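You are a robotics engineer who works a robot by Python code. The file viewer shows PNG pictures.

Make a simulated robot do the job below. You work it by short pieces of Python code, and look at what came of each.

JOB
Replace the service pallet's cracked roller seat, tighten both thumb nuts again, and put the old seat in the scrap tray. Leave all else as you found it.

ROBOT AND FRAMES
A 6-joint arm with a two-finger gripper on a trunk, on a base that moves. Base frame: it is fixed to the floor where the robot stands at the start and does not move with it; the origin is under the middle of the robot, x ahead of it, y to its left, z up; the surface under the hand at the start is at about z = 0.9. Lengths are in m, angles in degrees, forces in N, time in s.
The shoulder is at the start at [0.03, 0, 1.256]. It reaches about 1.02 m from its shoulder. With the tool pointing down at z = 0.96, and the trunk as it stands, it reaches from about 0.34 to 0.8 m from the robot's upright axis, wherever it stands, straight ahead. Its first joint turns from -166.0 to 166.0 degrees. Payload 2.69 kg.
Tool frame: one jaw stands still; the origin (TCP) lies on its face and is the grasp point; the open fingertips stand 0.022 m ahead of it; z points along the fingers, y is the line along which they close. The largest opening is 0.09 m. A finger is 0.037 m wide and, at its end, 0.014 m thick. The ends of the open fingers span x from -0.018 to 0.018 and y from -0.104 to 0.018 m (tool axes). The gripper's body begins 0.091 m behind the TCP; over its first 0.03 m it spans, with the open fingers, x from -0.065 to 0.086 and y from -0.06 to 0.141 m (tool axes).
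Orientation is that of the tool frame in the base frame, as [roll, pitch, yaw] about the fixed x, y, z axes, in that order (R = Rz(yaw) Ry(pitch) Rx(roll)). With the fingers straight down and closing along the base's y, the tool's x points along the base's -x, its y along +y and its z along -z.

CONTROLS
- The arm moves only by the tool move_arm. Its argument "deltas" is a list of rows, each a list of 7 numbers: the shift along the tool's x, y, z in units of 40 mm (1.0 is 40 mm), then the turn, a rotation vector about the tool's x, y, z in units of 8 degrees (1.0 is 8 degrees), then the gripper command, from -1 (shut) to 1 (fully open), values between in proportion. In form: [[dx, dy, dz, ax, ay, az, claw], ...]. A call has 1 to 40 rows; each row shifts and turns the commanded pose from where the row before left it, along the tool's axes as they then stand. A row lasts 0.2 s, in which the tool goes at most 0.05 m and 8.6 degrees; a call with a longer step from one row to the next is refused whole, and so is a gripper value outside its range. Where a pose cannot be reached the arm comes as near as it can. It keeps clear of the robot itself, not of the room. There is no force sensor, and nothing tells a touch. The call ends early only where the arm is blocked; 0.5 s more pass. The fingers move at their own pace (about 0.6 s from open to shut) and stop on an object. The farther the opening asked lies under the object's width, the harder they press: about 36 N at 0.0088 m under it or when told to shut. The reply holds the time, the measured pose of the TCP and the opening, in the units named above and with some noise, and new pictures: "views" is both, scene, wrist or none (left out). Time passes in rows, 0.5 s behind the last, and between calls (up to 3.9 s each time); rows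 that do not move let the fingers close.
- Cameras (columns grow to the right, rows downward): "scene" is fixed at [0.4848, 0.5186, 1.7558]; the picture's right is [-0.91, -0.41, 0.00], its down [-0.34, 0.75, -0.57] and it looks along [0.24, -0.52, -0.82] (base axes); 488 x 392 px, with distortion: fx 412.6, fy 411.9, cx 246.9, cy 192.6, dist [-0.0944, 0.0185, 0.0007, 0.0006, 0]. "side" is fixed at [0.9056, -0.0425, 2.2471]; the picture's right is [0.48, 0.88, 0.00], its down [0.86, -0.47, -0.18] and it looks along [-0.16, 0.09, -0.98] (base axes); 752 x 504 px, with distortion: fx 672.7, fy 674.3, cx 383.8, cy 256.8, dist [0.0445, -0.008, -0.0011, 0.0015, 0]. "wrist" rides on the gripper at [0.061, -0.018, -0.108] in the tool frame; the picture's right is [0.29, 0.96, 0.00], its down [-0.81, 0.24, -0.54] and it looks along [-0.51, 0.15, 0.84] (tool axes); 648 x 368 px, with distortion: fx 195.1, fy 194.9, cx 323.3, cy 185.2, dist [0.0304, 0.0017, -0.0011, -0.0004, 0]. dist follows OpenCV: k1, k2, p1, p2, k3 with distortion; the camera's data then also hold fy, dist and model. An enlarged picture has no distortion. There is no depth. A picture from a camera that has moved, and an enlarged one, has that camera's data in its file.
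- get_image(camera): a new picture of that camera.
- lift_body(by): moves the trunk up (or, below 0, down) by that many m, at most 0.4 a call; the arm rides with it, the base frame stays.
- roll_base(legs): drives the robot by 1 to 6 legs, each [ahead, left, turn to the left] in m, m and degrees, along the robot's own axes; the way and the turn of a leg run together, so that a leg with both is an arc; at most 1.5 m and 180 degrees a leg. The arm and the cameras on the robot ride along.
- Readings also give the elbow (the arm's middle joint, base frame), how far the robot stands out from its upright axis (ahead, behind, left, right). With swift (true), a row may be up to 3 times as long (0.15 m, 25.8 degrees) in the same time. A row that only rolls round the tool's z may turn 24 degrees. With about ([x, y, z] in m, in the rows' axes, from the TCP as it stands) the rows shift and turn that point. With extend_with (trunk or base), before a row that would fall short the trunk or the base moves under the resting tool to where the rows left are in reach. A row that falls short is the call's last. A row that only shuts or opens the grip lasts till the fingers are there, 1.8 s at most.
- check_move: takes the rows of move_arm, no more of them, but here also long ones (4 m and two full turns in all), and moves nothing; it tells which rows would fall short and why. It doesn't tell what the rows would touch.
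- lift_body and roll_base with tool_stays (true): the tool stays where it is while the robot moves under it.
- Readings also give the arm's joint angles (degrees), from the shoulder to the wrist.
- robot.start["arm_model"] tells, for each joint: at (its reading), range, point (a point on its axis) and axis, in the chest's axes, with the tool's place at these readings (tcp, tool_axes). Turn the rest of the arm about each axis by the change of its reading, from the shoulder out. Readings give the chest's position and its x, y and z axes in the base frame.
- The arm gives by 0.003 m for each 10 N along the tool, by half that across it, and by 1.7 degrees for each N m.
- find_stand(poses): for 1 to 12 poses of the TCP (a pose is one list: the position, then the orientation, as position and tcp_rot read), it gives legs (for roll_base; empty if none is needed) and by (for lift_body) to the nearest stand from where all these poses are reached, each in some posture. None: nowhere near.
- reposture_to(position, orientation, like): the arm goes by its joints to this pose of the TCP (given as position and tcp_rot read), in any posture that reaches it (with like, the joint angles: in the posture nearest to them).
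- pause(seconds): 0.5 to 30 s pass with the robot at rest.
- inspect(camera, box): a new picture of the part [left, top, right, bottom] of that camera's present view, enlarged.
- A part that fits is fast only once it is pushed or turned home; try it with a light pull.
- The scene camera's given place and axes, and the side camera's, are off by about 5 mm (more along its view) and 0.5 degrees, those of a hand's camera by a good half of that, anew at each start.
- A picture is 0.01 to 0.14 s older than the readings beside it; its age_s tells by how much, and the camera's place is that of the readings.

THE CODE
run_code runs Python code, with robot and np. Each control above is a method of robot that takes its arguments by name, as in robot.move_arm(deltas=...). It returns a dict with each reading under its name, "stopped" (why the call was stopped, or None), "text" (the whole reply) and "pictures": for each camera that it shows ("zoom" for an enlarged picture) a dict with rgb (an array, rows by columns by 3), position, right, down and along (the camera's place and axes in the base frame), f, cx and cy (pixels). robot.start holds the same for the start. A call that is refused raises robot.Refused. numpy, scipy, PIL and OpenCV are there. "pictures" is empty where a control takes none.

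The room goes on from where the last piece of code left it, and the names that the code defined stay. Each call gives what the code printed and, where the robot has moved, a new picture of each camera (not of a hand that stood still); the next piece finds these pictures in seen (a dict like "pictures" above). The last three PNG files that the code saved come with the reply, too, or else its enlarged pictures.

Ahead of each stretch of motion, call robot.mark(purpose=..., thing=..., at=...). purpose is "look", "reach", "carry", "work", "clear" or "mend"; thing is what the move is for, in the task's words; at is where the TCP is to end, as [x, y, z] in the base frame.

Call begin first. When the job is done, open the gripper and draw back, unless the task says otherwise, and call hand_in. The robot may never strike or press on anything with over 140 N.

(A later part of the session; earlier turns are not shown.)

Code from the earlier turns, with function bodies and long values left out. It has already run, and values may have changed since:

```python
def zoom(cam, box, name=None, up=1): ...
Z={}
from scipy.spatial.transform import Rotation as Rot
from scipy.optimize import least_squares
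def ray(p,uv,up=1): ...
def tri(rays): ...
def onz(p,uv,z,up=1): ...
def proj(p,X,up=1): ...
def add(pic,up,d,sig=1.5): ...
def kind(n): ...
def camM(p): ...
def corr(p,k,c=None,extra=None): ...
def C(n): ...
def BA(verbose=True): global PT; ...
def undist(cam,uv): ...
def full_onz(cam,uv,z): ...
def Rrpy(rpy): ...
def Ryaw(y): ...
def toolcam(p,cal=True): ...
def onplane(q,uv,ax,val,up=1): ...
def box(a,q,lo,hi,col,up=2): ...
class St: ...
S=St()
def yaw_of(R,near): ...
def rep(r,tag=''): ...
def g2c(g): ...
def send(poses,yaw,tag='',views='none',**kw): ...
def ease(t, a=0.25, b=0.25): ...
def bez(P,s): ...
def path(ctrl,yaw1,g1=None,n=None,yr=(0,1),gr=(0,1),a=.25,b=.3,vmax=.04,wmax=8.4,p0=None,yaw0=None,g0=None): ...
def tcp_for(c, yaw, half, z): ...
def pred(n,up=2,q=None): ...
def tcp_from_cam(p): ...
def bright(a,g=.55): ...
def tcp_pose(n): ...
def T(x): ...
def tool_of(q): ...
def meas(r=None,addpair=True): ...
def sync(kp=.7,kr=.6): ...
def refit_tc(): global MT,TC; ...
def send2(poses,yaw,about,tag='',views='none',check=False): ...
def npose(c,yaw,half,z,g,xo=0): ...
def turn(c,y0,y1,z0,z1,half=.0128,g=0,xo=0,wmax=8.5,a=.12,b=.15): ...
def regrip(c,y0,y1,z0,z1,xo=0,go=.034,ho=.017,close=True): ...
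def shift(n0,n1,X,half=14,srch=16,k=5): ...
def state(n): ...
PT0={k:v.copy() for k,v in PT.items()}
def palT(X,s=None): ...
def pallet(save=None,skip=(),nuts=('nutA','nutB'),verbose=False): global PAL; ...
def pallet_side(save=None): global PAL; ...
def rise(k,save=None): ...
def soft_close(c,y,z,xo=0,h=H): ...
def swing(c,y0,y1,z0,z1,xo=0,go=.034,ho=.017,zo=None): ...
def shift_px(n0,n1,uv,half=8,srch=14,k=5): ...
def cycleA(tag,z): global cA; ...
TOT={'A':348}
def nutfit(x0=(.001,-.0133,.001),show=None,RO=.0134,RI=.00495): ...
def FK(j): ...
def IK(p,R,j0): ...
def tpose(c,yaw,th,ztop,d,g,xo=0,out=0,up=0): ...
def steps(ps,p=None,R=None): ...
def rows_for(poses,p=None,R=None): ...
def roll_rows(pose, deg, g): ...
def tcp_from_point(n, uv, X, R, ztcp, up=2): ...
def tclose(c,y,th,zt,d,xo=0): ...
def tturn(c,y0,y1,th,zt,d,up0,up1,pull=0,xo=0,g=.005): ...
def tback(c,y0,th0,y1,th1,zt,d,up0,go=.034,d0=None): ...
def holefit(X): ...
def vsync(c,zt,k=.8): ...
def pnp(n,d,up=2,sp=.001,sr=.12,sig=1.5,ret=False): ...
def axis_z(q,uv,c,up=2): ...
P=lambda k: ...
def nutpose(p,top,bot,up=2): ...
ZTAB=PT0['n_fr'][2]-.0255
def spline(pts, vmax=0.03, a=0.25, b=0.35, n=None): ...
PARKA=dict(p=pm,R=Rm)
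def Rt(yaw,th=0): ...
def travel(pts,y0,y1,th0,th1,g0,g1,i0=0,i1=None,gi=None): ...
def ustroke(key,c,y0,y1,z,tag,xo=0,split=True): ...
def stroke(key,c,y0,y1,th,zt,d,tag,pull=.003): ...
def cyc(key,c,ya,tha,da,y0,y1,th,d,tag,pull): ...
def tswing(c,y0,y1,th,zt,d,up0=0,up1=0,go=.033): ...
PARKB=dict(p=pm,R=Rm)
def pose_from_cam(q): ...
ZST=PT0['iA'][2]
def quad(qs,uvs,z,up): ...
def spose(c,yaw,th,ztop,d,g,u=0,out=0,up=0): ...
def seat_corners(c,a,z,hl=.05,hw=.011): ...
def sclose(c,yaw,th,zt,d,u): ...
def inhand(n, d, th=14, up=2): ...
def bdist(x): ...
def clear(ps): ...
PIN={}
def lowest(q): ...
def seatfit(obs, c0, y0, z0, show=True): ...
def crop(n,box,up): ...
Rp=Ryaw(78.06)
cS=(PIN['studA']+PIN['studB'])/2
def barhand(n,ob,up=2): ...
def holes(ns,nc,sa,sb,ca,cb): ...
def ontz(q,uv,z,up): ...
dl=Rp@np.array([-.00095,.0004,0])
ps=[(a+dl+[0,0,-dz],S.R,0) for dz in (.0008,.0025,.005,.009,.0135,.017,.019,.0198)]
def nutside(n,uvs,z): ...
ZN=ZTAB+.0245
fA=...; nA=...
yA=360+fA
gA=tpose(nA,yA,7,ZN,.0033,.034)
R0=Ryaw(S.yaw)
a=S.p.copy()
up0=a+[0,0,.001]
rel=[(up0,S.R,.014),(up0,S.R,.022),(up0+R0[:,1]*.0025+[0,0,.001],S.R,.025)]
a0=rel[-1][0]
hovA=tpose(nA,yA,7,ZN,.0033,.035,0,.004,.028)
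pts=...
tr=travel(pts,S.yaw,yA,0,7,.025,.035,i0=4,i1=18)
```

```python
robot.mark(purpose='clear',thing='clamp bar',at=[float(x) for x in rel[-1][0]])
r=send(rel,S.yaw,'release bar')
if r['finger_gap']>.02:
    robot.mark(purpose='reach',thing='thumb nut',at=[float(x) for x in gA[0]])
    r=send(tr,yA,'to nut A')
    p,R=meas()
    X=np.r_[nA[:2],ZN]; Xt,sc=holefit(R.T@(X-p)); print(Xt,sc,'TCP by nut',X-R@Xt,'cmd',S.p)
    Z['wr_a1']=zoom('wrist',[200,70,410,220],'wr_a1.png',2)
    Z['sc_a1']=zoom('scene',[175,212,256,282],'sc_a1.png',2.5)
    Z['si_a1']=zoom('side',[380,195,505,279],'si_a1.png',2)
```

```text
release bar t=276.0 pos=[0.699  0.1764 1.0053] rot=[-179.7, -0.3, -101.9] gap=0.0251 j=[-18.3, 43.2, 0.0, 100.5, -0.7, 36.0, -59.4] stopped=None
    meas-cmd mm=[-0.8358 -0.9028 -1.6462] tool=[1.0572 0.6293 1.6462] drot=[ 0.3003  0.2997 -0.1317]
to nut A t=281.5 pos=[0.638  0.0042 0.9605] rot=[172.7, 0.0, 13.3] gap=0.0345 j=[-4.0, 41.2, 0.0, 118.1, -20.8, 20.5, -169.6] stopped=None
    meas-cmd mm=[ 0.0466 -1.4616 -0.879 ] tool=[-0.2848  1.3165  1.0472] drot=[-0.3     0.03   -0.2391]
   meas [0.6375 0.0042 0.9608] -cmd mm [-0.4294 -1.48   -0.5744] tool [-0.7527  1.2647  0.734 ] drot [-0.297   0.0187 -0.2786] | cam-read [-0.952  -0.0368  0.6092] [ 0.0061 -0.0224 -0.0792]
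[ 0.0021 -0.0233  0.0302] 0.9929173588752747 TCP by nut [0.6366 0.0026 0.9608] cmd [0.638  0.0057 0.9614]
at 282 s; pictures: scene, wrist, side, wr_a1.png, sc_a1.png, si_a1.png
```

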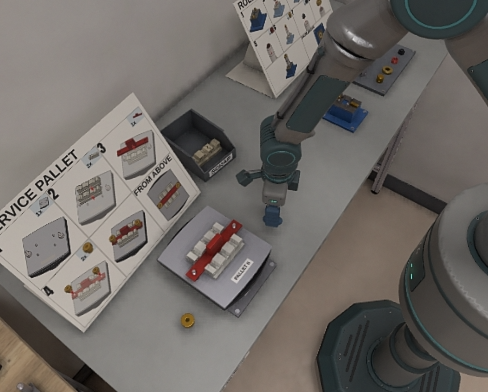

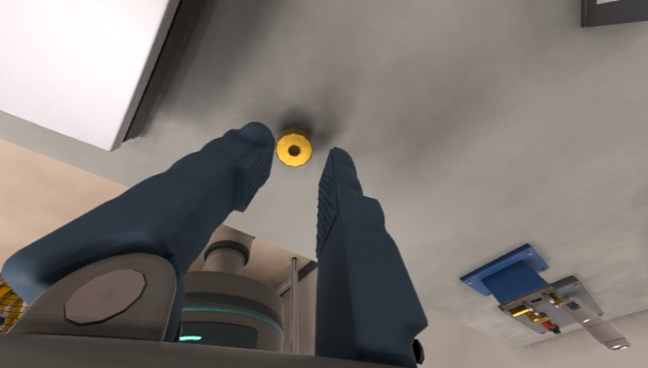

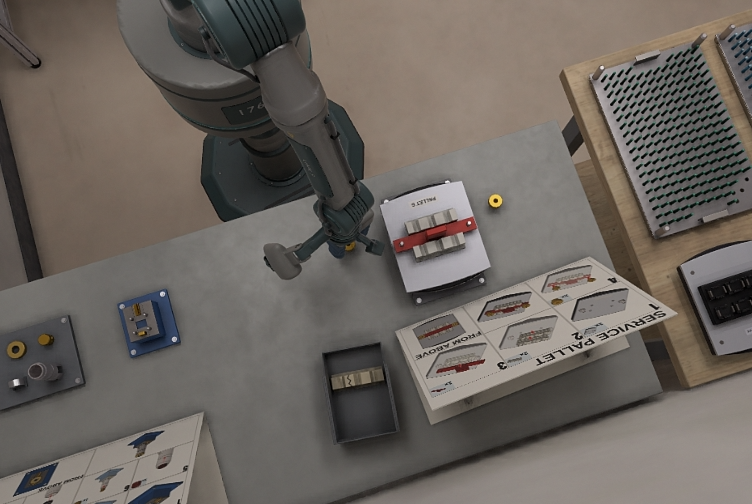

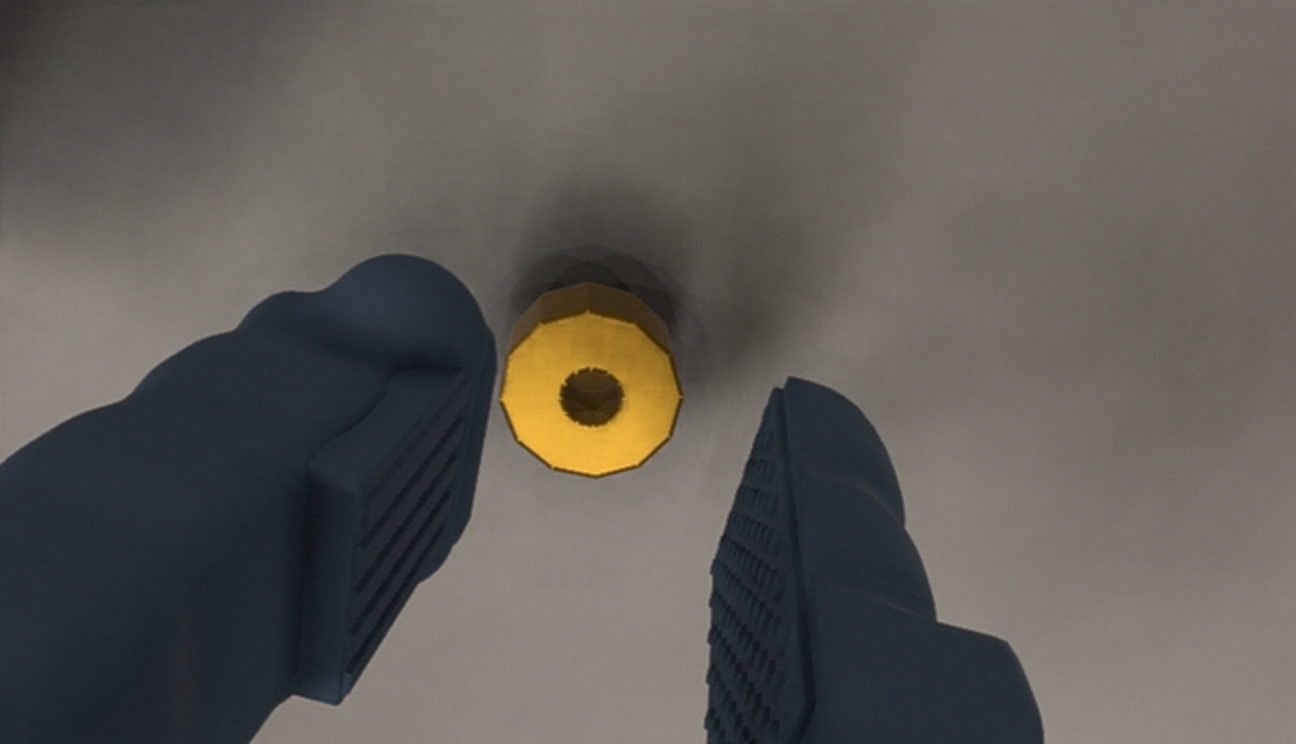

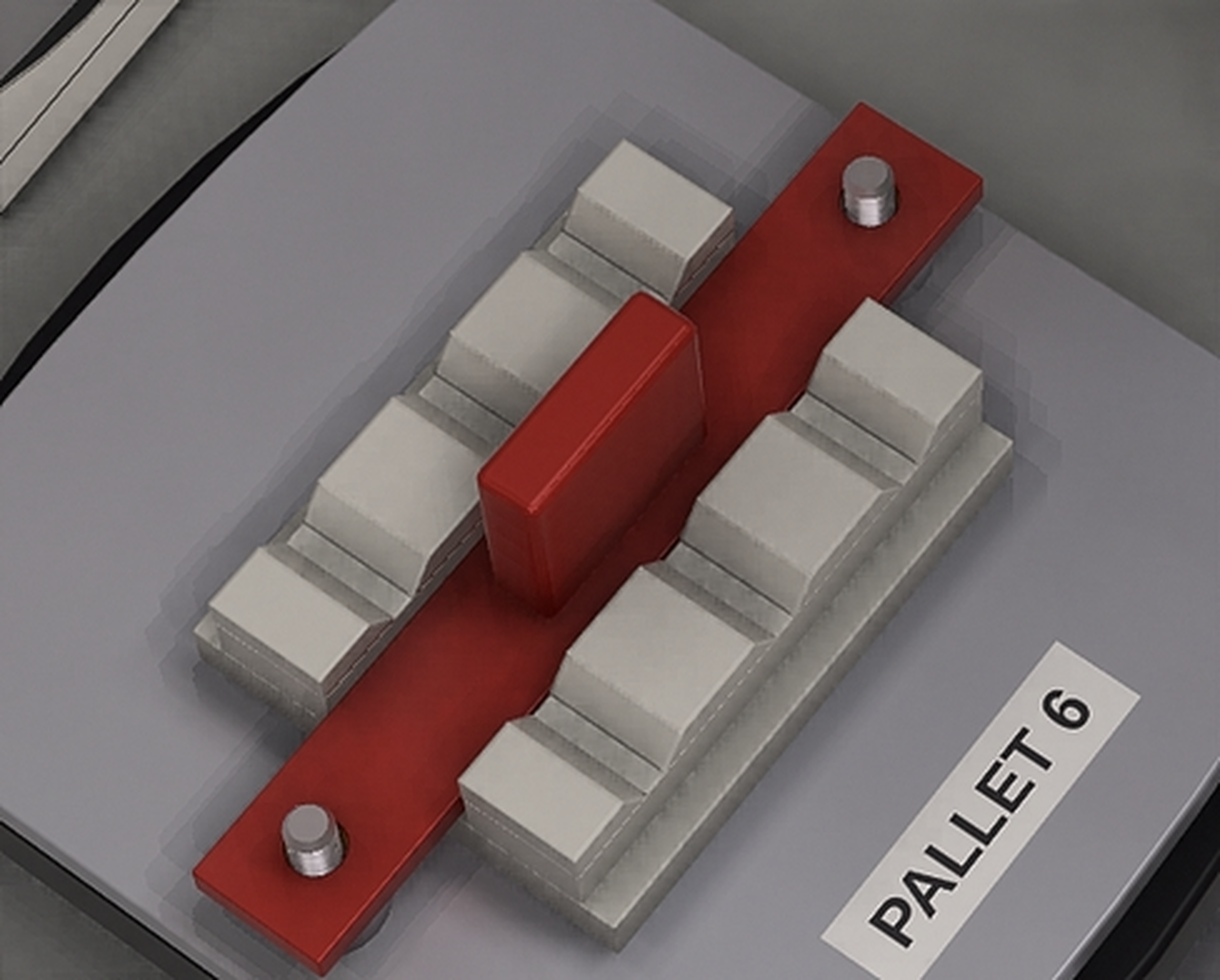

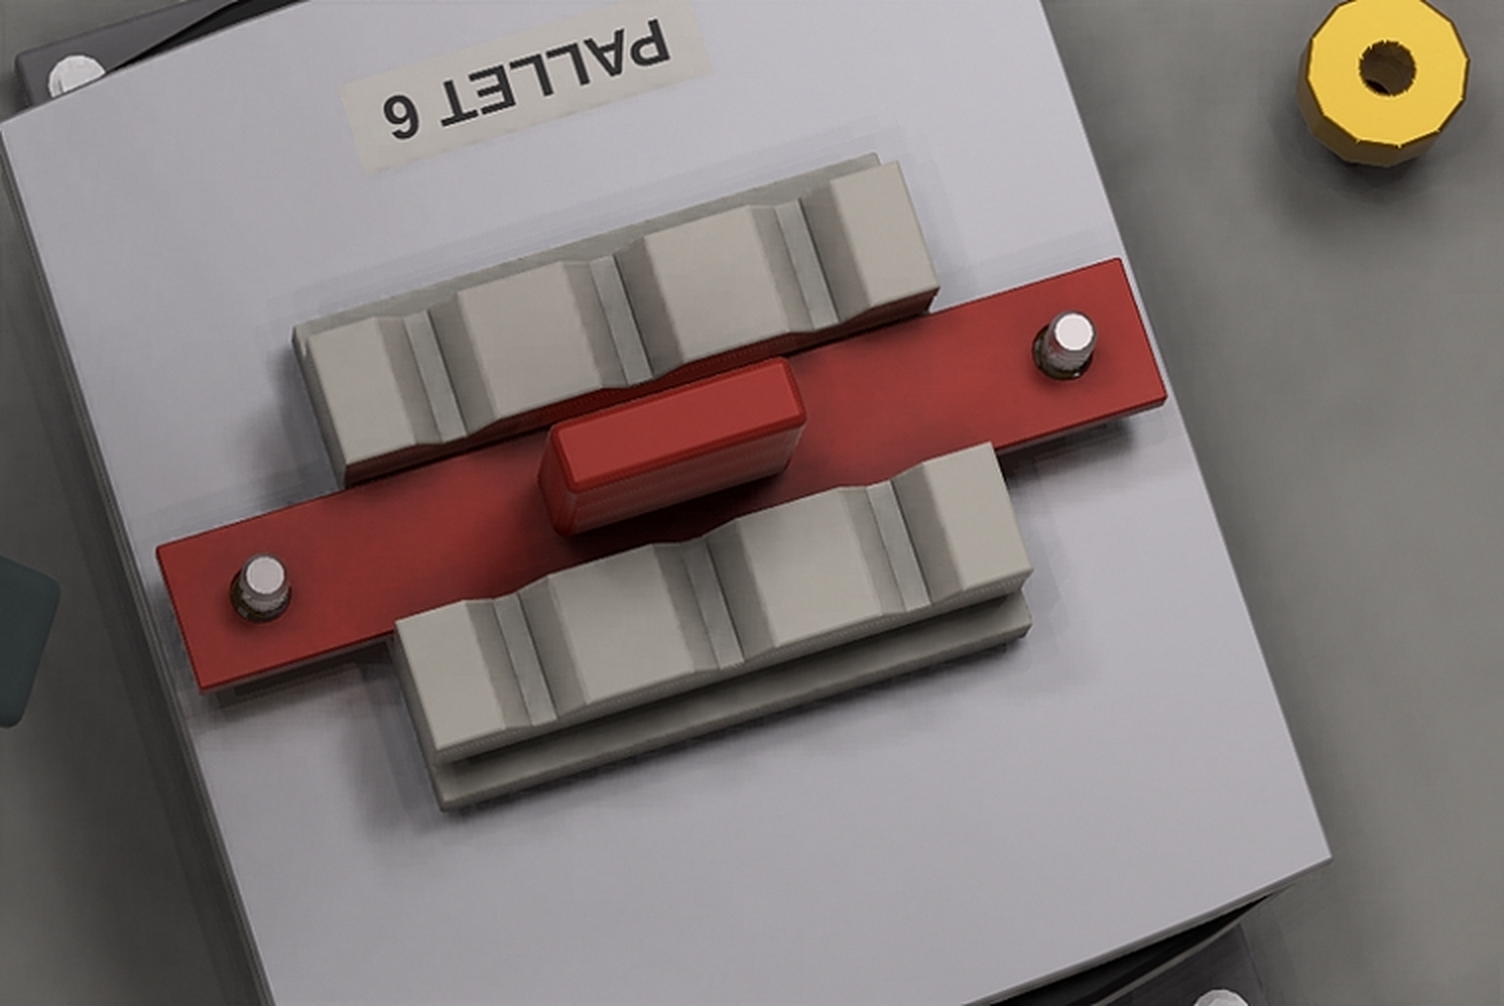

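```python
def nutin(n,uvs,up,th,Rr=.01375):
    q=toolcam(Z[n]); U=np.array(uvs,float)
    def pts(x):
        a=x[3]+np.arange(12)*np.pi/6; L=np.c_[Rr*np.cos(a),Rr*np.sin(a),np.zeros(12)]
        return Rot.from_rotvec([x[4],x[5],0]).apply(L)+x[:3]
    def f(x):
        W=proj(q,pts(x),up); i=np.linalg.norm(U[:,None]-W[None],axis=2).argmin(1); return np.r_[(W[i]-U).ravel(),(x[4]-np.radians(th))/np.radians(1.5),x[5]/np.radians(1.5)]
    o,d=ray(q,U.mean(0),up); best=None
    for z in(.003,.015,.03):
        c=o+d*(z-o[2])/d[2]; s=least_squares(f,[*c,np.pi/12,np.radians(th),0],x_scale=[1e-3]*3+[1e-2]*3)
        if best is None or s.cost<best.cost: best=s
    x=best.x; print('nut top in tool mm',x[:3]*1000,'spin',np.degrees(x[3])-15,'tilt',np.degrees(x[4:]),'rms',np.sqrt(np.mean(best.fun[:-2]**2))); return x
xn=nutin('wr_a1',[(589,311),(635,321),(670,352),(683,397),(674,440),(641,468),(596,478),(551,470),(517,441),(500,397),(508,354),(541,322)],2,7.3)
print('TCP',X-R@xn[:3])
pv=X-R@Xt; S.p=np.r_[(.7*pv+.3*p)[:2],.5*(p[2]+S.p[2])]
ps=[tpose(nA,yA,7,ZN,.0033,g,0,o,up) for g,o,up in((.035,.004,.023),(.035,.004,.014),(.0345,.0035,.006),(.034,.003,.0018),(.034,.0025,.0003))]
r=send(ps,yA,'around nut A'); vsync(nA,ZN)
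Z['wr_a2']=zoom('wrist',[265,135,345,200],'wr_a2.png',2)
```

```text
nut top in tool mm [  1.8448 -23.2023  30.7254] spin 0.14216960533641831 tilt [ 5.5396 -0.8754] rms 1.1762424792028263
TCP [0.6368 0.0028 0.9614]
around nut A t=282.8 pos=[0.6376 0.008  0.9329] rot=[172.8, 0.0, 13.3] gap=0.0345 j=[-4.5, 44.8, 0.0, 117.3, -23.8, 18.0, -166.0] stopped=None
    meas-cmd mm=[-0.0144  0.8772 -0.779 ] tool=[ 0.1842 -0.9463  0.6687] drot=[-0.2     0.0298 -0.2391]
   meas [0.6381 0.0082 0.9331] -cmd mm [ 0.4733  1.0597 -0.5753] tool [ 0.7005 -0.9886  0.4582] drot [-0.2168  0.0945 -0.2528] | cam-read [0.9755 0.3651 0.4074] [-0.0338  0.1293 -0.0273]
   by nut picture: -cmd mm [-1.2703 -0.6123 -0.4027] score 0.98
at 283 s; pictures: scene, wrist, side, wr_a2.png
```

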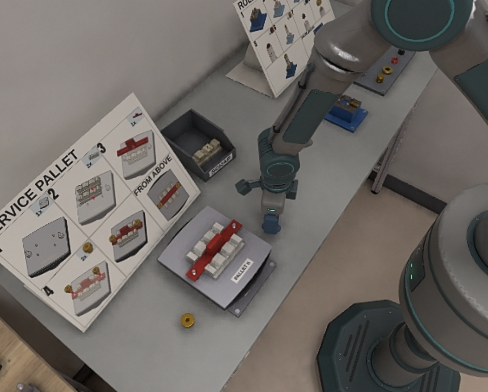

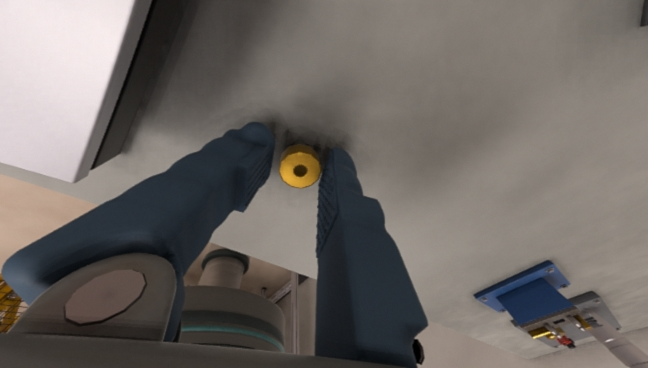

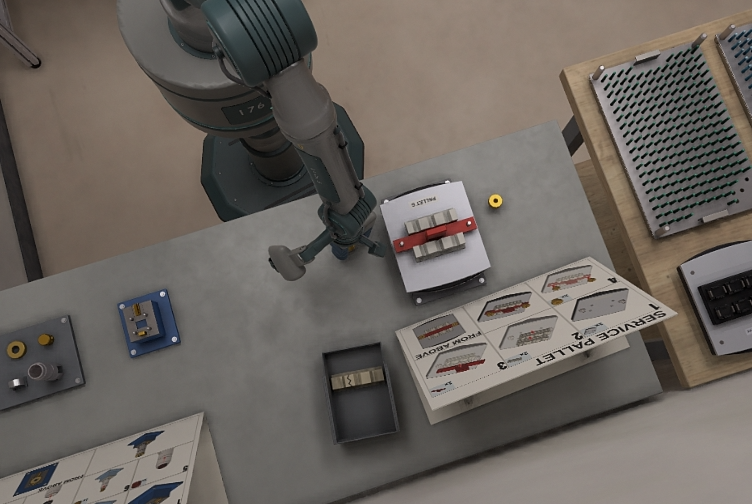

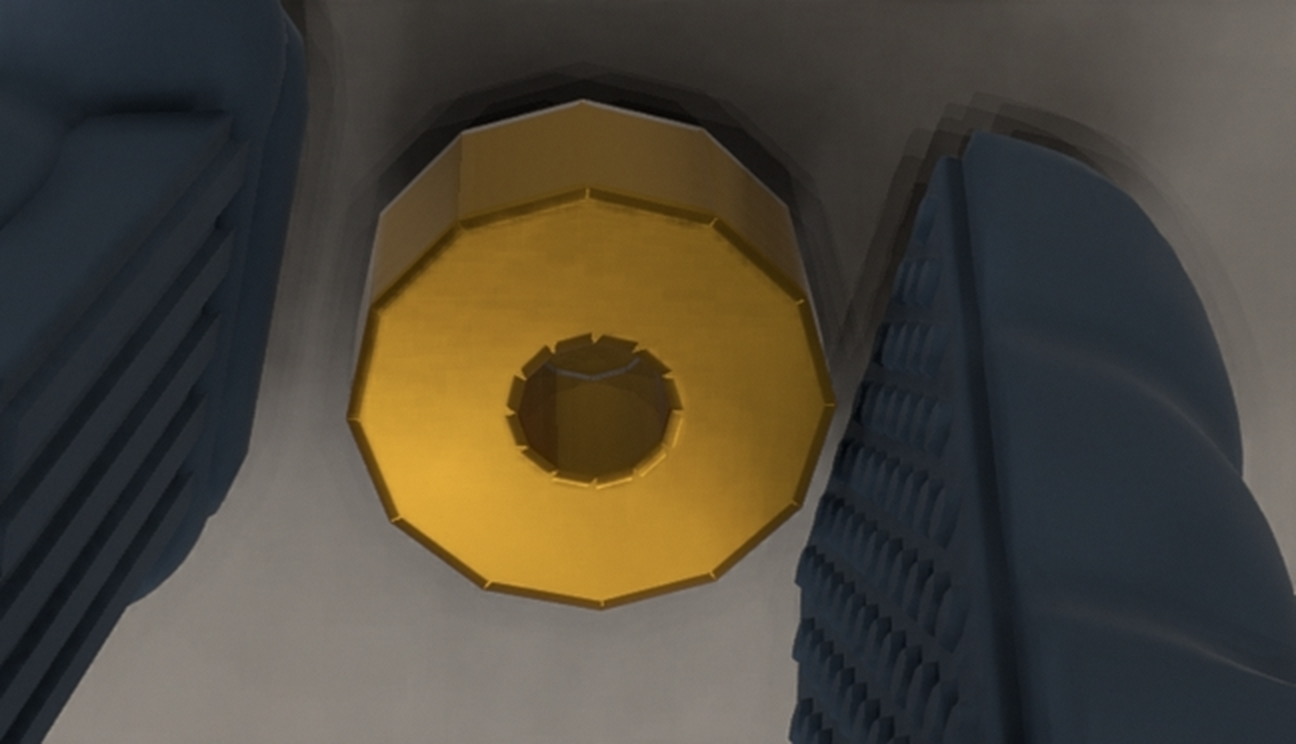

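```python
xn=nutin('wr_a2',[(587,188),(716,215),(804,299),(835,404),(800,505),(715,580),(603,609),(485,588),(392,521),(348,419),(372,309),(457,222)],2,7.2)
print('wanted',S.R.T@(np.r_[nA[:2],ZN]-S.p)*1000)
if abs(xn[2]-(S.R.T@(np.r_[nA[:2],ZN]-S.p))[2])<.0015:
    ps=tclose(nA,yA,7,ZN,.0033)
    r=send(ps,yA,'grip nut A'); p,R=meas()
    Z['wr_a3']=zoom('wrist',[265,135,345,200],'wr_a3.png',2)
```

```text
nut top in tool mm [  0.7971 -15.7103   4.4651] spin 0.14795754321290389 tilt [ 7.0603 -0.2831] rms 0.7930878492047322
wanted [  0.5193 -15.5792   3.5316]
grip nut A t=284.7 pos=[0.6379 0.0105 0.933 ] rot=[172.8, 0.0, 13.3] gap=0.0267 j=[-4.8, 44.9, 0.0, 117.2, -23.4, 18.1, -166.2] stopped=None
    meas-cmd mm=[ 0.8505  0.9418 -0.379 ] tool=[ 1.0413 -0.7661  0.2878] drot=[-0.2     0.0298 -0.2391]
   meas [0.6383 0.0103 0.933 ] -cmd mm [ 1.2685  0.7319 -0.4068] tool [ 1.4011 -0.4727  0.3519] drot [-0.143   0.0334 -0.2063] | cam-read [ 0.8361 -0.4199 -0.0557] [0.114  0.0073 0.0657]
at 285 s; pictures: scene, wrist, side, wr_a3.png
```

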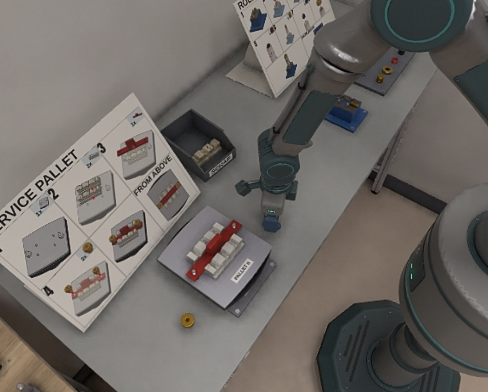

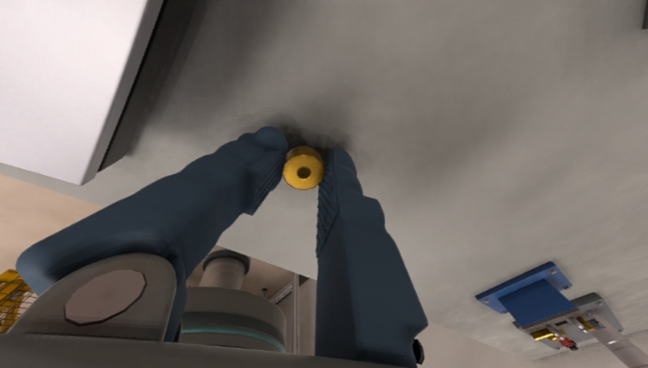

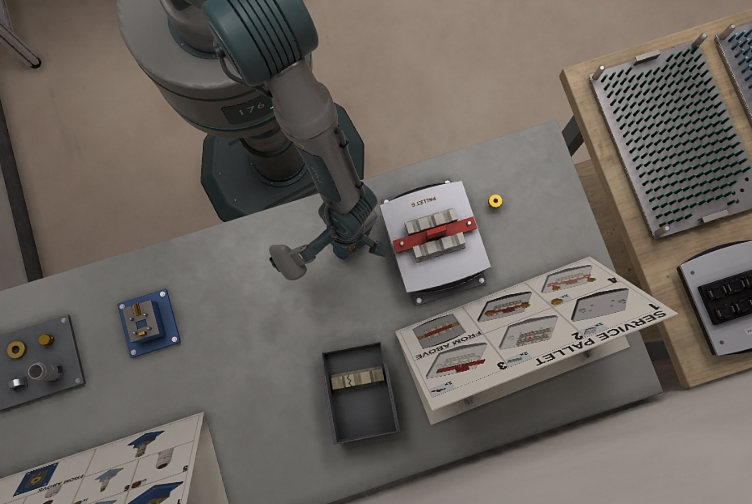

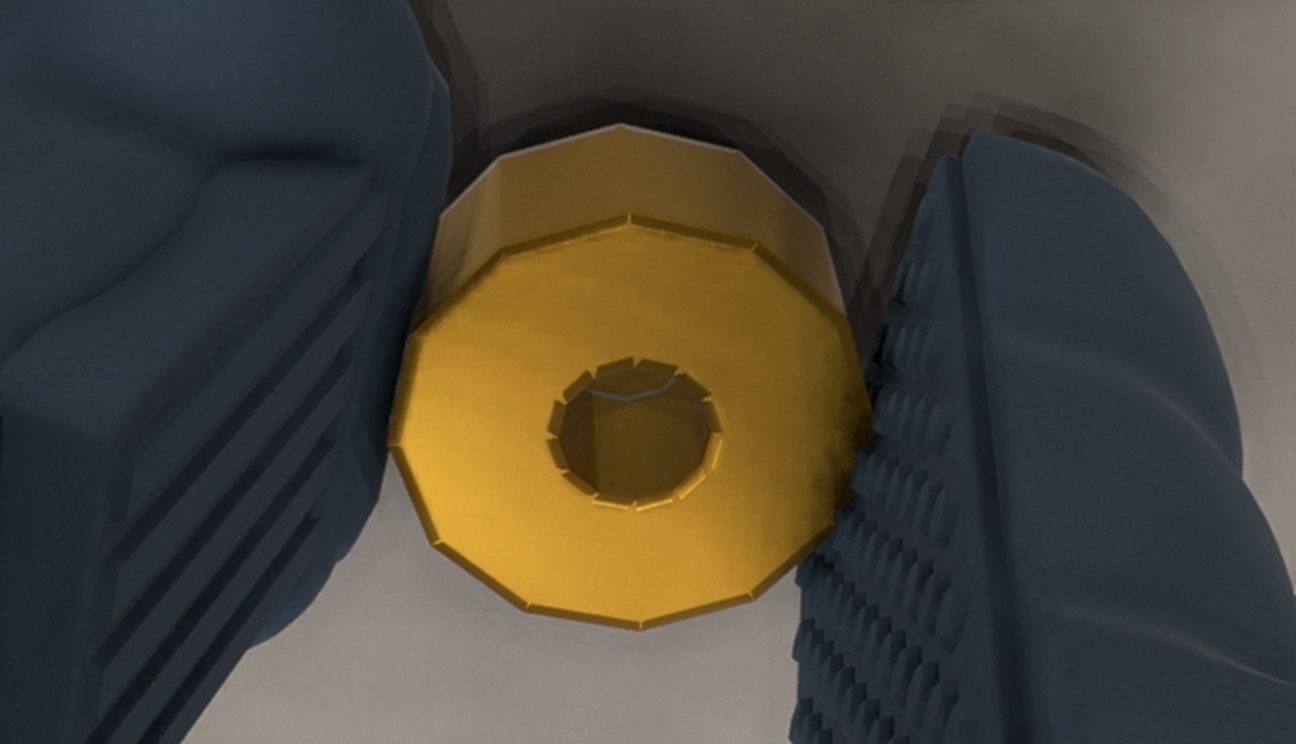

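```python
def nutin2(n,top,bot,up,th,Rr=.01375,hh=.0115):
    q=toolcam(Z[n]); U=np.array(top,float); Bt=np.array(bot,float)
    def pts(x,dz):
        a=x[3]+np.arange(12)*np.pi/6; L=np.c_[Rr*np.cos(a),Rr*np.sin(a),np.full(12,dz)]
        return Rot.from_rotvec([x[4],x[5],0]).apply(L)+x[:3]
    def m(W,U): i=np.linalg.norm(U[:,None]-W[None],axis=2).argmin(1); return (W[i]-U).ravel()
    def f(x): return np.r_[m(proj(q,pts(x,0),up),U),m(proj(q,pts(x,hh),up),Bt)]
    o,d=ray(q,U.mean(0),up); c=o+d*(.004-o[2])/d[2]
    s=least_squares(f,[*c,np.pi/12,np.radians(th),0],x_scale=[1e-3]*3+[1e-2]*3); x=s.x
    print('nut top in tool mm',x[:3]*1000,'spin',np.degrees(x[3])-15,'tilt',np.degrees(x[4:]),'rms',np.sqrt(np.mean(s.fun**2))); return x
x0=nutin2('wr_a2',[(587,188),(716,215),(804,299),(835,404),(800,505),(715,580),(603,609),(485,588),(392,521),(348,419),(372,309),(457,222)],[(583,99),(703,127),(787,201),(462,132),(380,214)],2,7.2)
x1=nutin2('wr_a3',[(630,213),(757,242),(843,322),(838,526),(754,600),(641,630),(525,611),(433,544),(389,446),(413,334),(499,248)],[(621,123),(740,151),(822,223),(497,156)],2,7.2)
```

```text
nut top in tool mm [  1.276  -15.7308   3.6472] spin 0.17654684965611622 tilt [7.3954 0.8644] rms 1.4308005043896077
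nut top in tool mm [  0.6978 -13.2223   3.2073] spin -0.0010588860225713148 tilt [7.9234 0.8178] rms 1.5901162456325681
at 285 s; pictures: none, as the robot has not moved
```

```python
def hpose(c,zt,yaw,th,t,g=.005):
    R=Rt(yaw,th); return (np.array([c[0],c[1],zt])-R@t,R,g)
tA=x1[:3].copy(); thA=7.4; cA=PIN['studA'][:2].copy()
hv=hpose(cA,1.0125,yA,thA,tA); fin=hpose(cA,1.0003,yA,thA,tA)
a0=S.p
pts=spline([a0,a0+[0,0,.05],a0+[0,0,.10],a0+[.005,.01,.125],hv[0]+[-.02,-.03,.035],hv[0]+[0,0,.035],hv[0]+[0,0,.02],hv[0]],vmax=.026,a=.25,b=.45)
ps=travel(pts,yA,yA,7,thA,.005,.005)
for q in ps: print(np.round(q[0],4),'nut bottom',np.round(q[0]+q[1]@tA-[0,0,.0245],4))
print(steps(ps)); ck=robot.check_move(deltas=rows_for(ps))['text']; print(ck)
if 'every row' in ck:
    robot.mark(purpose='carry',thing='thumb nut',at=[float(x) for x in fin[0]])
    r=send(ps,yA,'nut A over stud'); p,R=meas()
    Z['wr_a4']=zoom('wrist',[150,0,450,230],'wr_a4.png',2)
    Z['sc_a4']=zoom('scene',[175,212,256,282],'sc_a4.png',2.5)
    Z['si_a4']=zoom('side',[380,195,505,279],'si_a4.png',2)
```

```text
[0.637  0.0096 0.9372] nut bottom [0.6349 0.0221 0.9079]
[0.6371 0.0096 0.9487] nut bottom [0.6349 0.0221 0.9194]
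[0.6373 0.01   0.9679] nut bottom [0.6351 0.0225 0.9386]
[0.6385 0.012  0.9925] nut bottom [0.6363 0.0245 0.9632]
[0.6424 0.018  1.0164] nut bottom [0.6402 0.0306 0.987 ]
[0.651  0.0311 1.0355] nut bottom [0.6488 0.0436 1.0062]
[0.6636 0.0499 1.0456] nut bottom [0.6614 0.0624 1.0163]
[0.6767 0.0691 1.0477] nut bottom [0.6745 0.0817 1.0183]
[0.6872 0.0847 1.0442] nut bottom [0.6851 0.0972 1.0149]
[0.694  0.0947 1.0359] nut bottom [0.6919 0.1072 1.0065]
[0.696  0.0976 1.0259] nut bottom [0.6938 0.1101 0.9965]
[0.6962 0.0978 1.0195] nut bottom [0.694  0.1104 0.9901]
[0.6962 0.0979 1.0174] nut bottom [0.694  0.1104 0.988 ]
[(3.8, 0.0), (11.5, 0.0), (19.2, 0.0), (24.7, 0.0), (24.9, 0.0), (24.7, 0.0), (24.8, 0.0), (23.3, 0.0), (19.1, 0.0), (14.7, 0.0), (10.5, 0.0), (6.4, 0.0), (2.1, 0.0)]
every row is in reach
nut A over stud t=287.6 pos=[0.6976 0.0994 1.0173] rot=[172.6, -0.1, 13.2] gap=0.0267 j=[-13.8, 40.4, 0.0, 104.8, -12.9, 35.3, -168.9] stopped=None
    meas-cmd mm=[ 1.4314  1.5495 -0.0835] tool=[ 1.7445 -1.1869 -0.0699] drot=[ 0.0001  0.1173 -0.1269]
   meas [0.6981 0.0997 1.0175] -cmd mm [1.9784 1.8368 0.1281] tool [ 2.3423 -1.3146 -0.2999] drot [-0.0171  0.1319 -0.1608] | cam-read [1.094  0.5745 0.4232] [-0.0343  0.0291 -0.068 ]
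at 288 s; pictures: scene, wrist, side, wr_a4.png, sc_a4.png, si_a4.png
```

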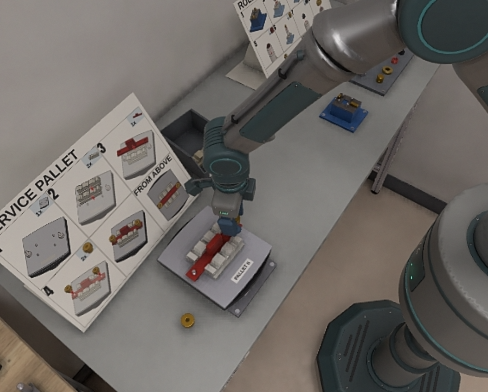

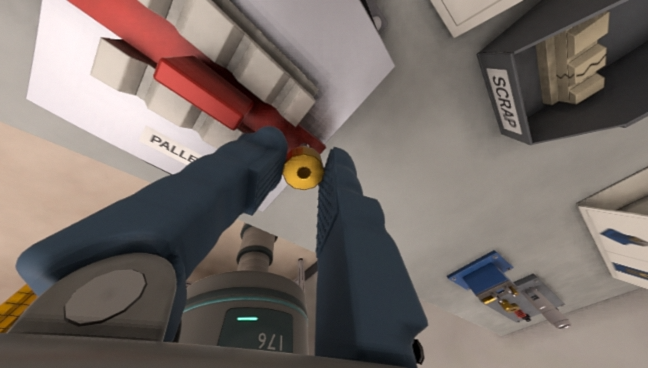

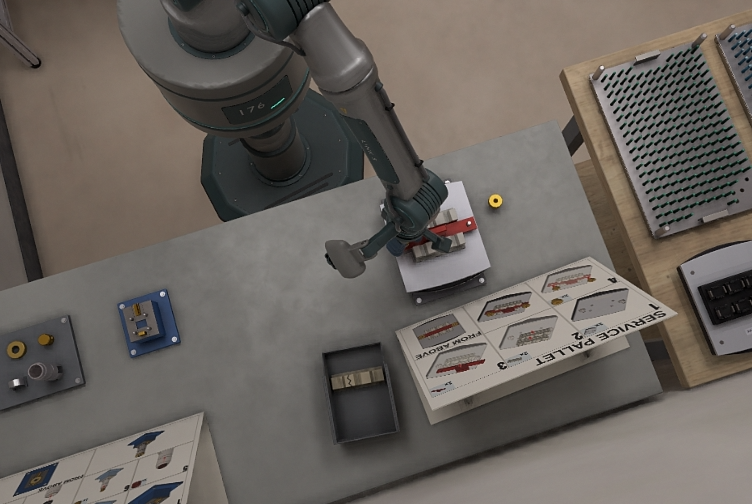

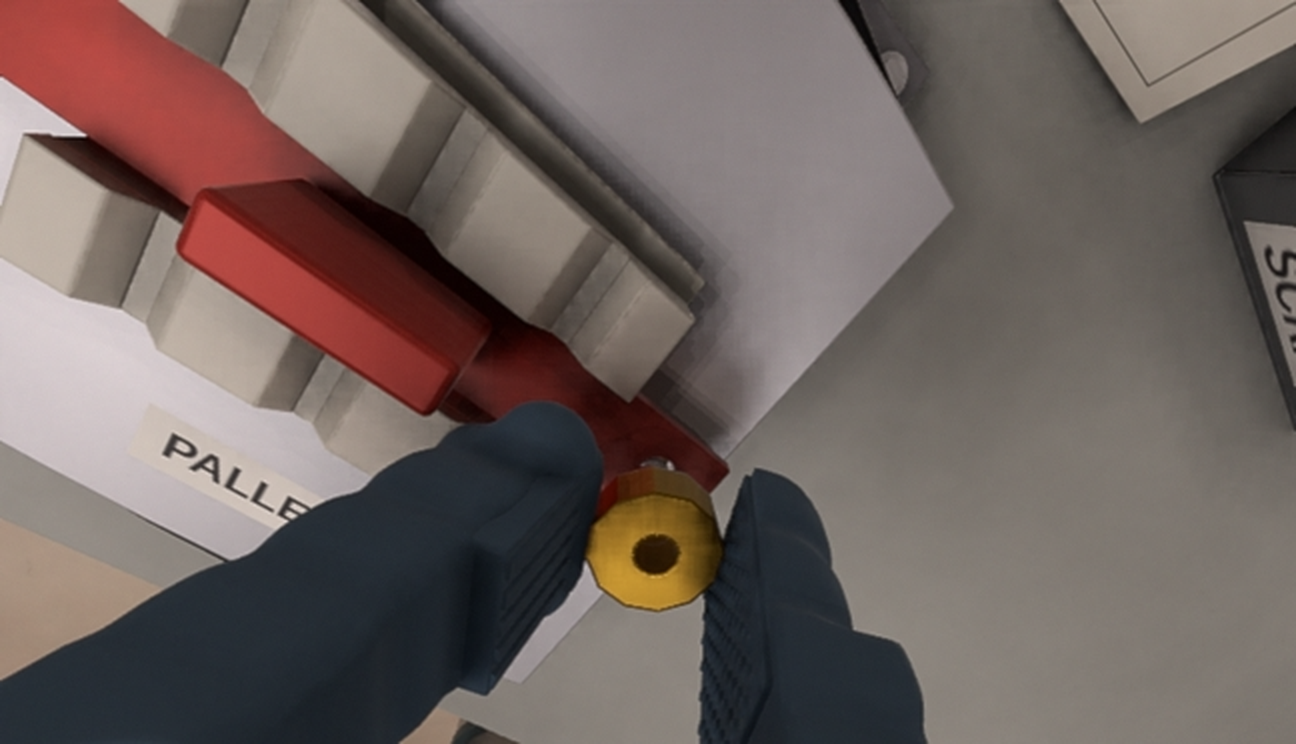

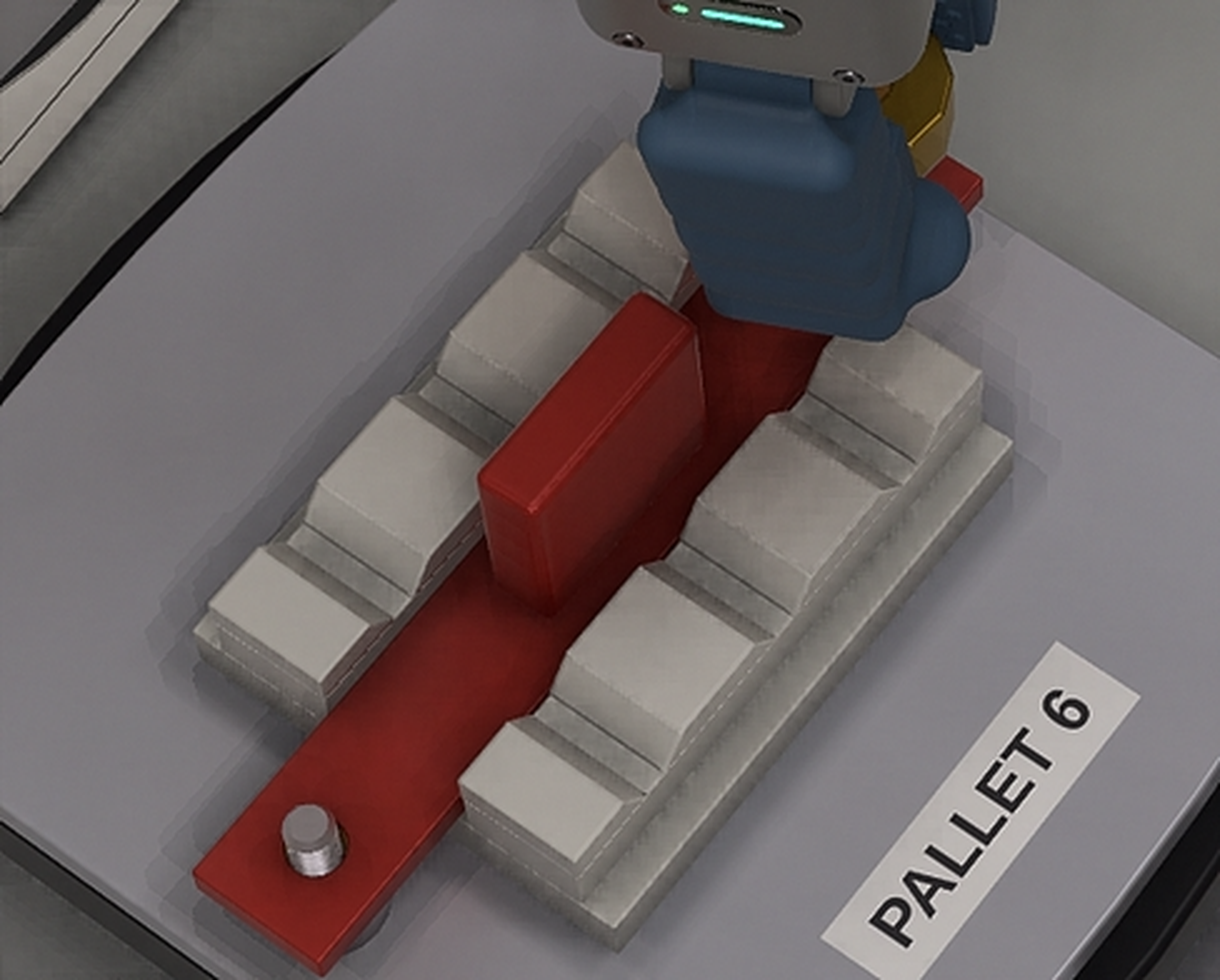

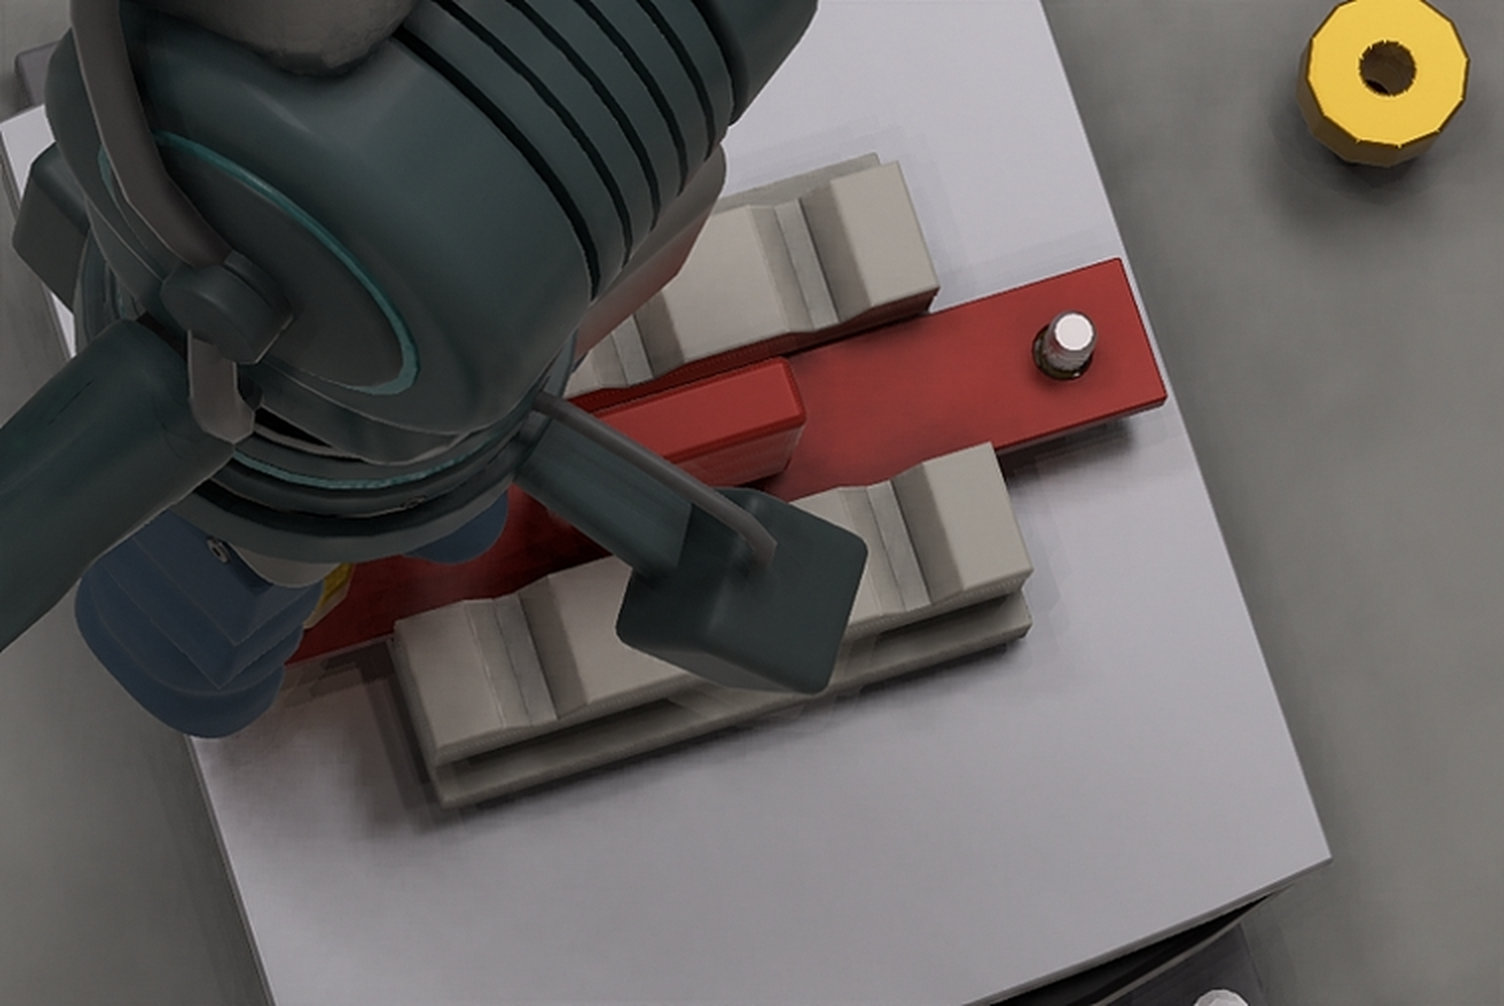

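```python
qs=C('si_a1'); qc=C('sc_a1')
LM={}
for k,a,b in (('w_inA',(397,621),(734,211)),('w_outA',(436,750),(625,140)),('w_inB',(991,443),(323,683)),('w_outB',(1032,571),(207,606)),('n_inA',(345,465),(868,298)),('n_outA',(308,338),(981,372)),('n_inB',(940,287),(457,782)),('n_outB',(897,161),(576,862))):
    X,e=tri([ray(qs,a,2),ray(qc,b,2.5)]); Y=(onz(qs,a,ZST,2)+onz(qc,b,ZST,2.5))/2; LM[k]=Y; print(k,X,e,np.round(Rp.T@(Y-cS)*1000,1))
for k,a,b in (('b_farA',(201,688),(861,102)),('b_nearA',(157,547),(983,180)),('b_nearB',(1119,258),(322,962)),('b_farB',(1167,397),(192,871))):
    X,e=tri([ray(qs,a,2),ray(qc,b,2.5)]); Y=(onz(qs,a,.9712,2)+onz(qc,b,.9712,2.5))/2; LM[k]=Y; print(k,X,e,np.round(Rp.T@(Y-cS)*1000,1))
print([k for k in PT0])
q0=corr(Z['wr_a4'],'wrist')
for k in LM: print(k,np.round(proj(q0,LM[k],2)[0]))
print(proj(q0,P('pal_farA'),2))
qW,xW=pnp('wr_a4',[(LM['w_inA'],(630,401)),(LM['w_outA'],(694,318)),(LM['b_farA'],(729,467)),(LM['n_inB'],(24,134)),(P('pal_farA'),(954,208))],ret=True)
pc,Rc=pose_from_cam(qW); print(pc,p,S.p)
print('nut rel stud mm',(pc+Rc@tA-PIN['studA'])*1000,'axis',Rc@Rot.from_rotvec([x1[4],x1[5],0]).apply([0,0,1]))
Z['wr_a5']=zoom('wrist',[265,120,345,200],'wr_a5.png',2)
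print(proj(corr(Z['wr_a5'],'wrist'),PIN['studA'],2))
```

```text
w_inA [0.7107 0.1248 0.9811] [0.0, 0.0] [-50.6  13.4  -0.2]
w_outA [0.7321 0.12   0.9811] [0.1, 0.1] [-50.9  35.3  -0.2]
w_inB [0.7314 0.2226 0.9808] [0.1, 0.1] [49.4 13.4 -0.2]
w_outB [0.7531 0.2181 0.9805] [0.3, 0.3] [49.5 35.5 -0.2]
n_inA [0.6846 0.1302 0.9811] [0.2, 0.2] [-50.7 -13.2  -0.2]
n_outA [0.6634 0.1351 0.9812] [0.0, 0.0] [-50.3 -35.1  -0.2]
n_inB [0.7055 0.2285 0.981 ] [0.2, 0.2] [ 49.8 -13.2  -0.2]
n_outB [0.6839 0.2328 0.981 ] [0.1, 0.1] [ 49.6 -35.2  -0.2]
b_farA [0.7036 0.0932 0.9714] [0.1, 0.1] [-83.   13.    9.8]
b_nearA [0.6798 0.0983 0.971 ] [0.1, 0.1] [-82.9 -11.4   9.8]
b_nearB [0.7135 0.2584 0.971 ] [0.1, 0.1] [ 80.7 -11.5   9.8]
b_farB [0.7376 0.2535 0.9714] [0.1, 0.1] [80.9 13.   9.8]
['nutA', 'nutB', 'oA', 'iA', 'oB', 'iB', 'fl_oA', 'fl_oB', 'lab1', 'lab2', 'barA_near', 'barB_far', 'w_oA', 'w_iA', 'w_oB', 'w_iB', 'h_nA', 'h_nB', 'h_fA', 'h_fB', 'n_fr', 'n_fl', 'n_nr', 'n_nl', 'nf_nl', 'nf_nr', 'nf_fl', 'nb_nl', 'nf_fr', 'b1', 'b2', 'b3', 'bc2', 'bc3', 'bk1', 'bk2', 'bk3', 'bk4', 't_fr', 't_fl', 't_br', 't_mr', 't_ml', 'bd_br', 'bd_tr', 'bd2', 'pal_farA', 'lab3', 'lab4', 'pal_nearB', 'pal_nearA']
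w_inA [630. 411.]
w_outA [695. 331.]
w_inB [ 91. -12.]
w_outB [ 142. -173.]
n_inA [560. 497.]
n_outA [507. 560.]
n_inB [ 35. 147.]
n_outB [  0. 262.]
b_farA [730. 479.]
b_nearA [669. 544.]
b_nearB [-160.  -28.]
b_farB [-130. -205.]
[[952.3848 217.978 ]]
wr_a4 pose fix mm [-1.5999 -1.0176 -0.0436] [-0.1117  0.0614 -0.1128] res px [-1.9 -0.2  0.1  2.   0.7  3.6  1.4 -1.9 -0.7 -1.8]
[0.6969 0.0989 1.0178] [0.6981 0.0997 1.0175] [0.6962 0.0979 1.0174]
nut rel stud mm [ 0.7056  0.9945 32.3016] axis [ 0.0129  0.0101 -0.9999]
[[629.3219 330.8456]]
at 288 s; pictures: wr_a5.png
```

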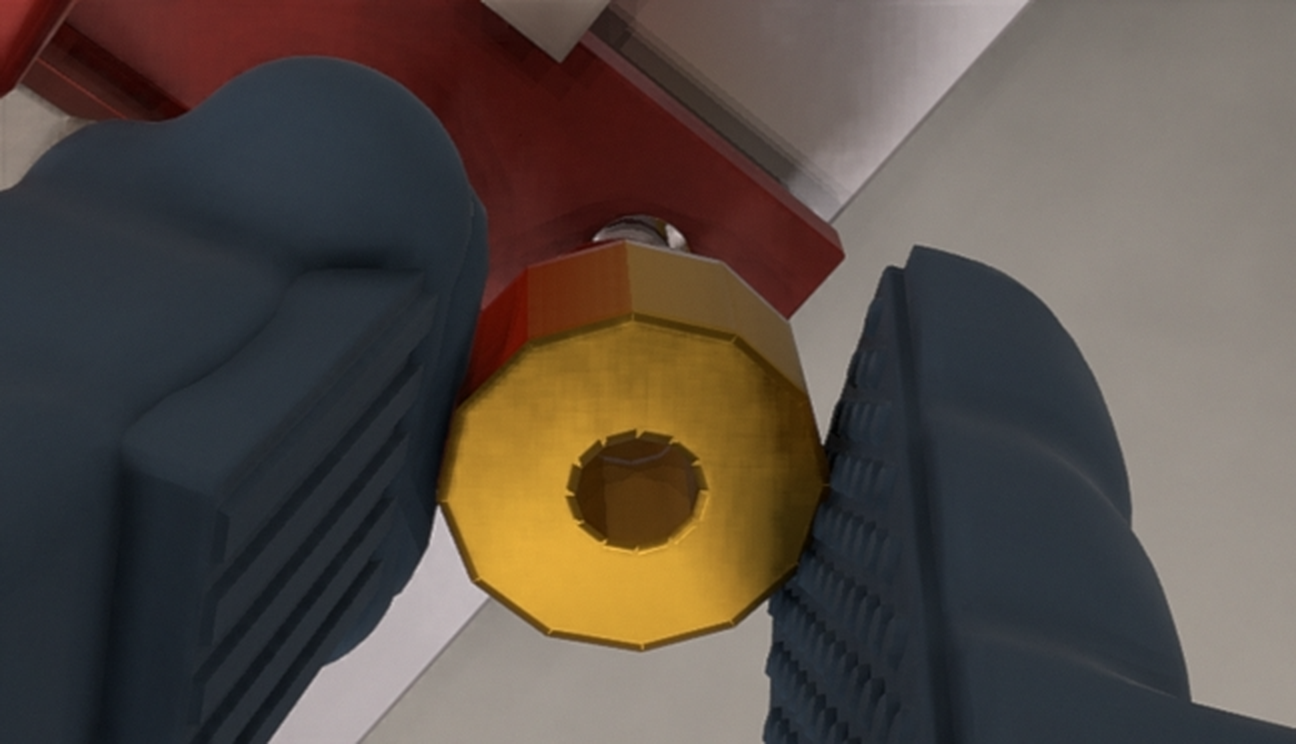

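```python
qW,xW=pnp('wr_a4',[(LM['w_inA'],(630,401)),(LM['w_outA'],(694,318)),(LM['b_farA'],(729,467)),(LM['n_inB'],(24,134)),(P('pal_farA'),(954,208))],sp=.003,sr=.15,ret=True)
pc,Rc=pose_from_cam(qW); e=pc+Rc@tA-PIN['studA']; print(e*1000)
S.p=S.p+np.r_[e[:2],.5*(pc[2]+p[2])-S.p[2]]
ps=[hpose(cA,z,yA,thA,tA) for z in (1.0105,1.0075,1.0062)]
r=send(ps,yA,'nut A to tip'); p,R=meas()
Z['wr_a6']=zoom('wrist',[150,0,450,230],'wr_a6.png',2)
```

```text
wr_a4 pose fix mm [-1.7463 -1.0583 -0.043 ] [-0.1062  0.0147 -0.1435] res px [-1.9 -0.3  0.2  1.8  0.8  3.5  1.2 -1.9 -0.7 -2.1]
[ 0.6305  0.994  32.2532]
nut A to tip t=288.6 pos=[0.6972 0.0974 1.0111] rot=[172.6, -0.2, 13.2] gap=0.0267 j=[-13.7, 40.9, 0.0, 105.0, -13.1, 34.5, -168.7] stopped=None
    meas-cmd mm=[ 1.0314 -0.4505  0.0165] tool=[0.903  0.6684 0.0702] drot=[ 0.0002  0.2165 -0.114 ]
   meas [0.6973 0.0983 1.0109] -cmd mm [ 1.1739  0.4614 -0.1521] tool [ 1.2478 -0.2022  0.1271] drot [-0.0013  0.245  -0.1251] | cam-read [ 0.285   1.8237 -0.3371] [-0.0031  0.057  -0.0221]
at 289 s; pictures: scene, wrist, side, wr_a6.png
```

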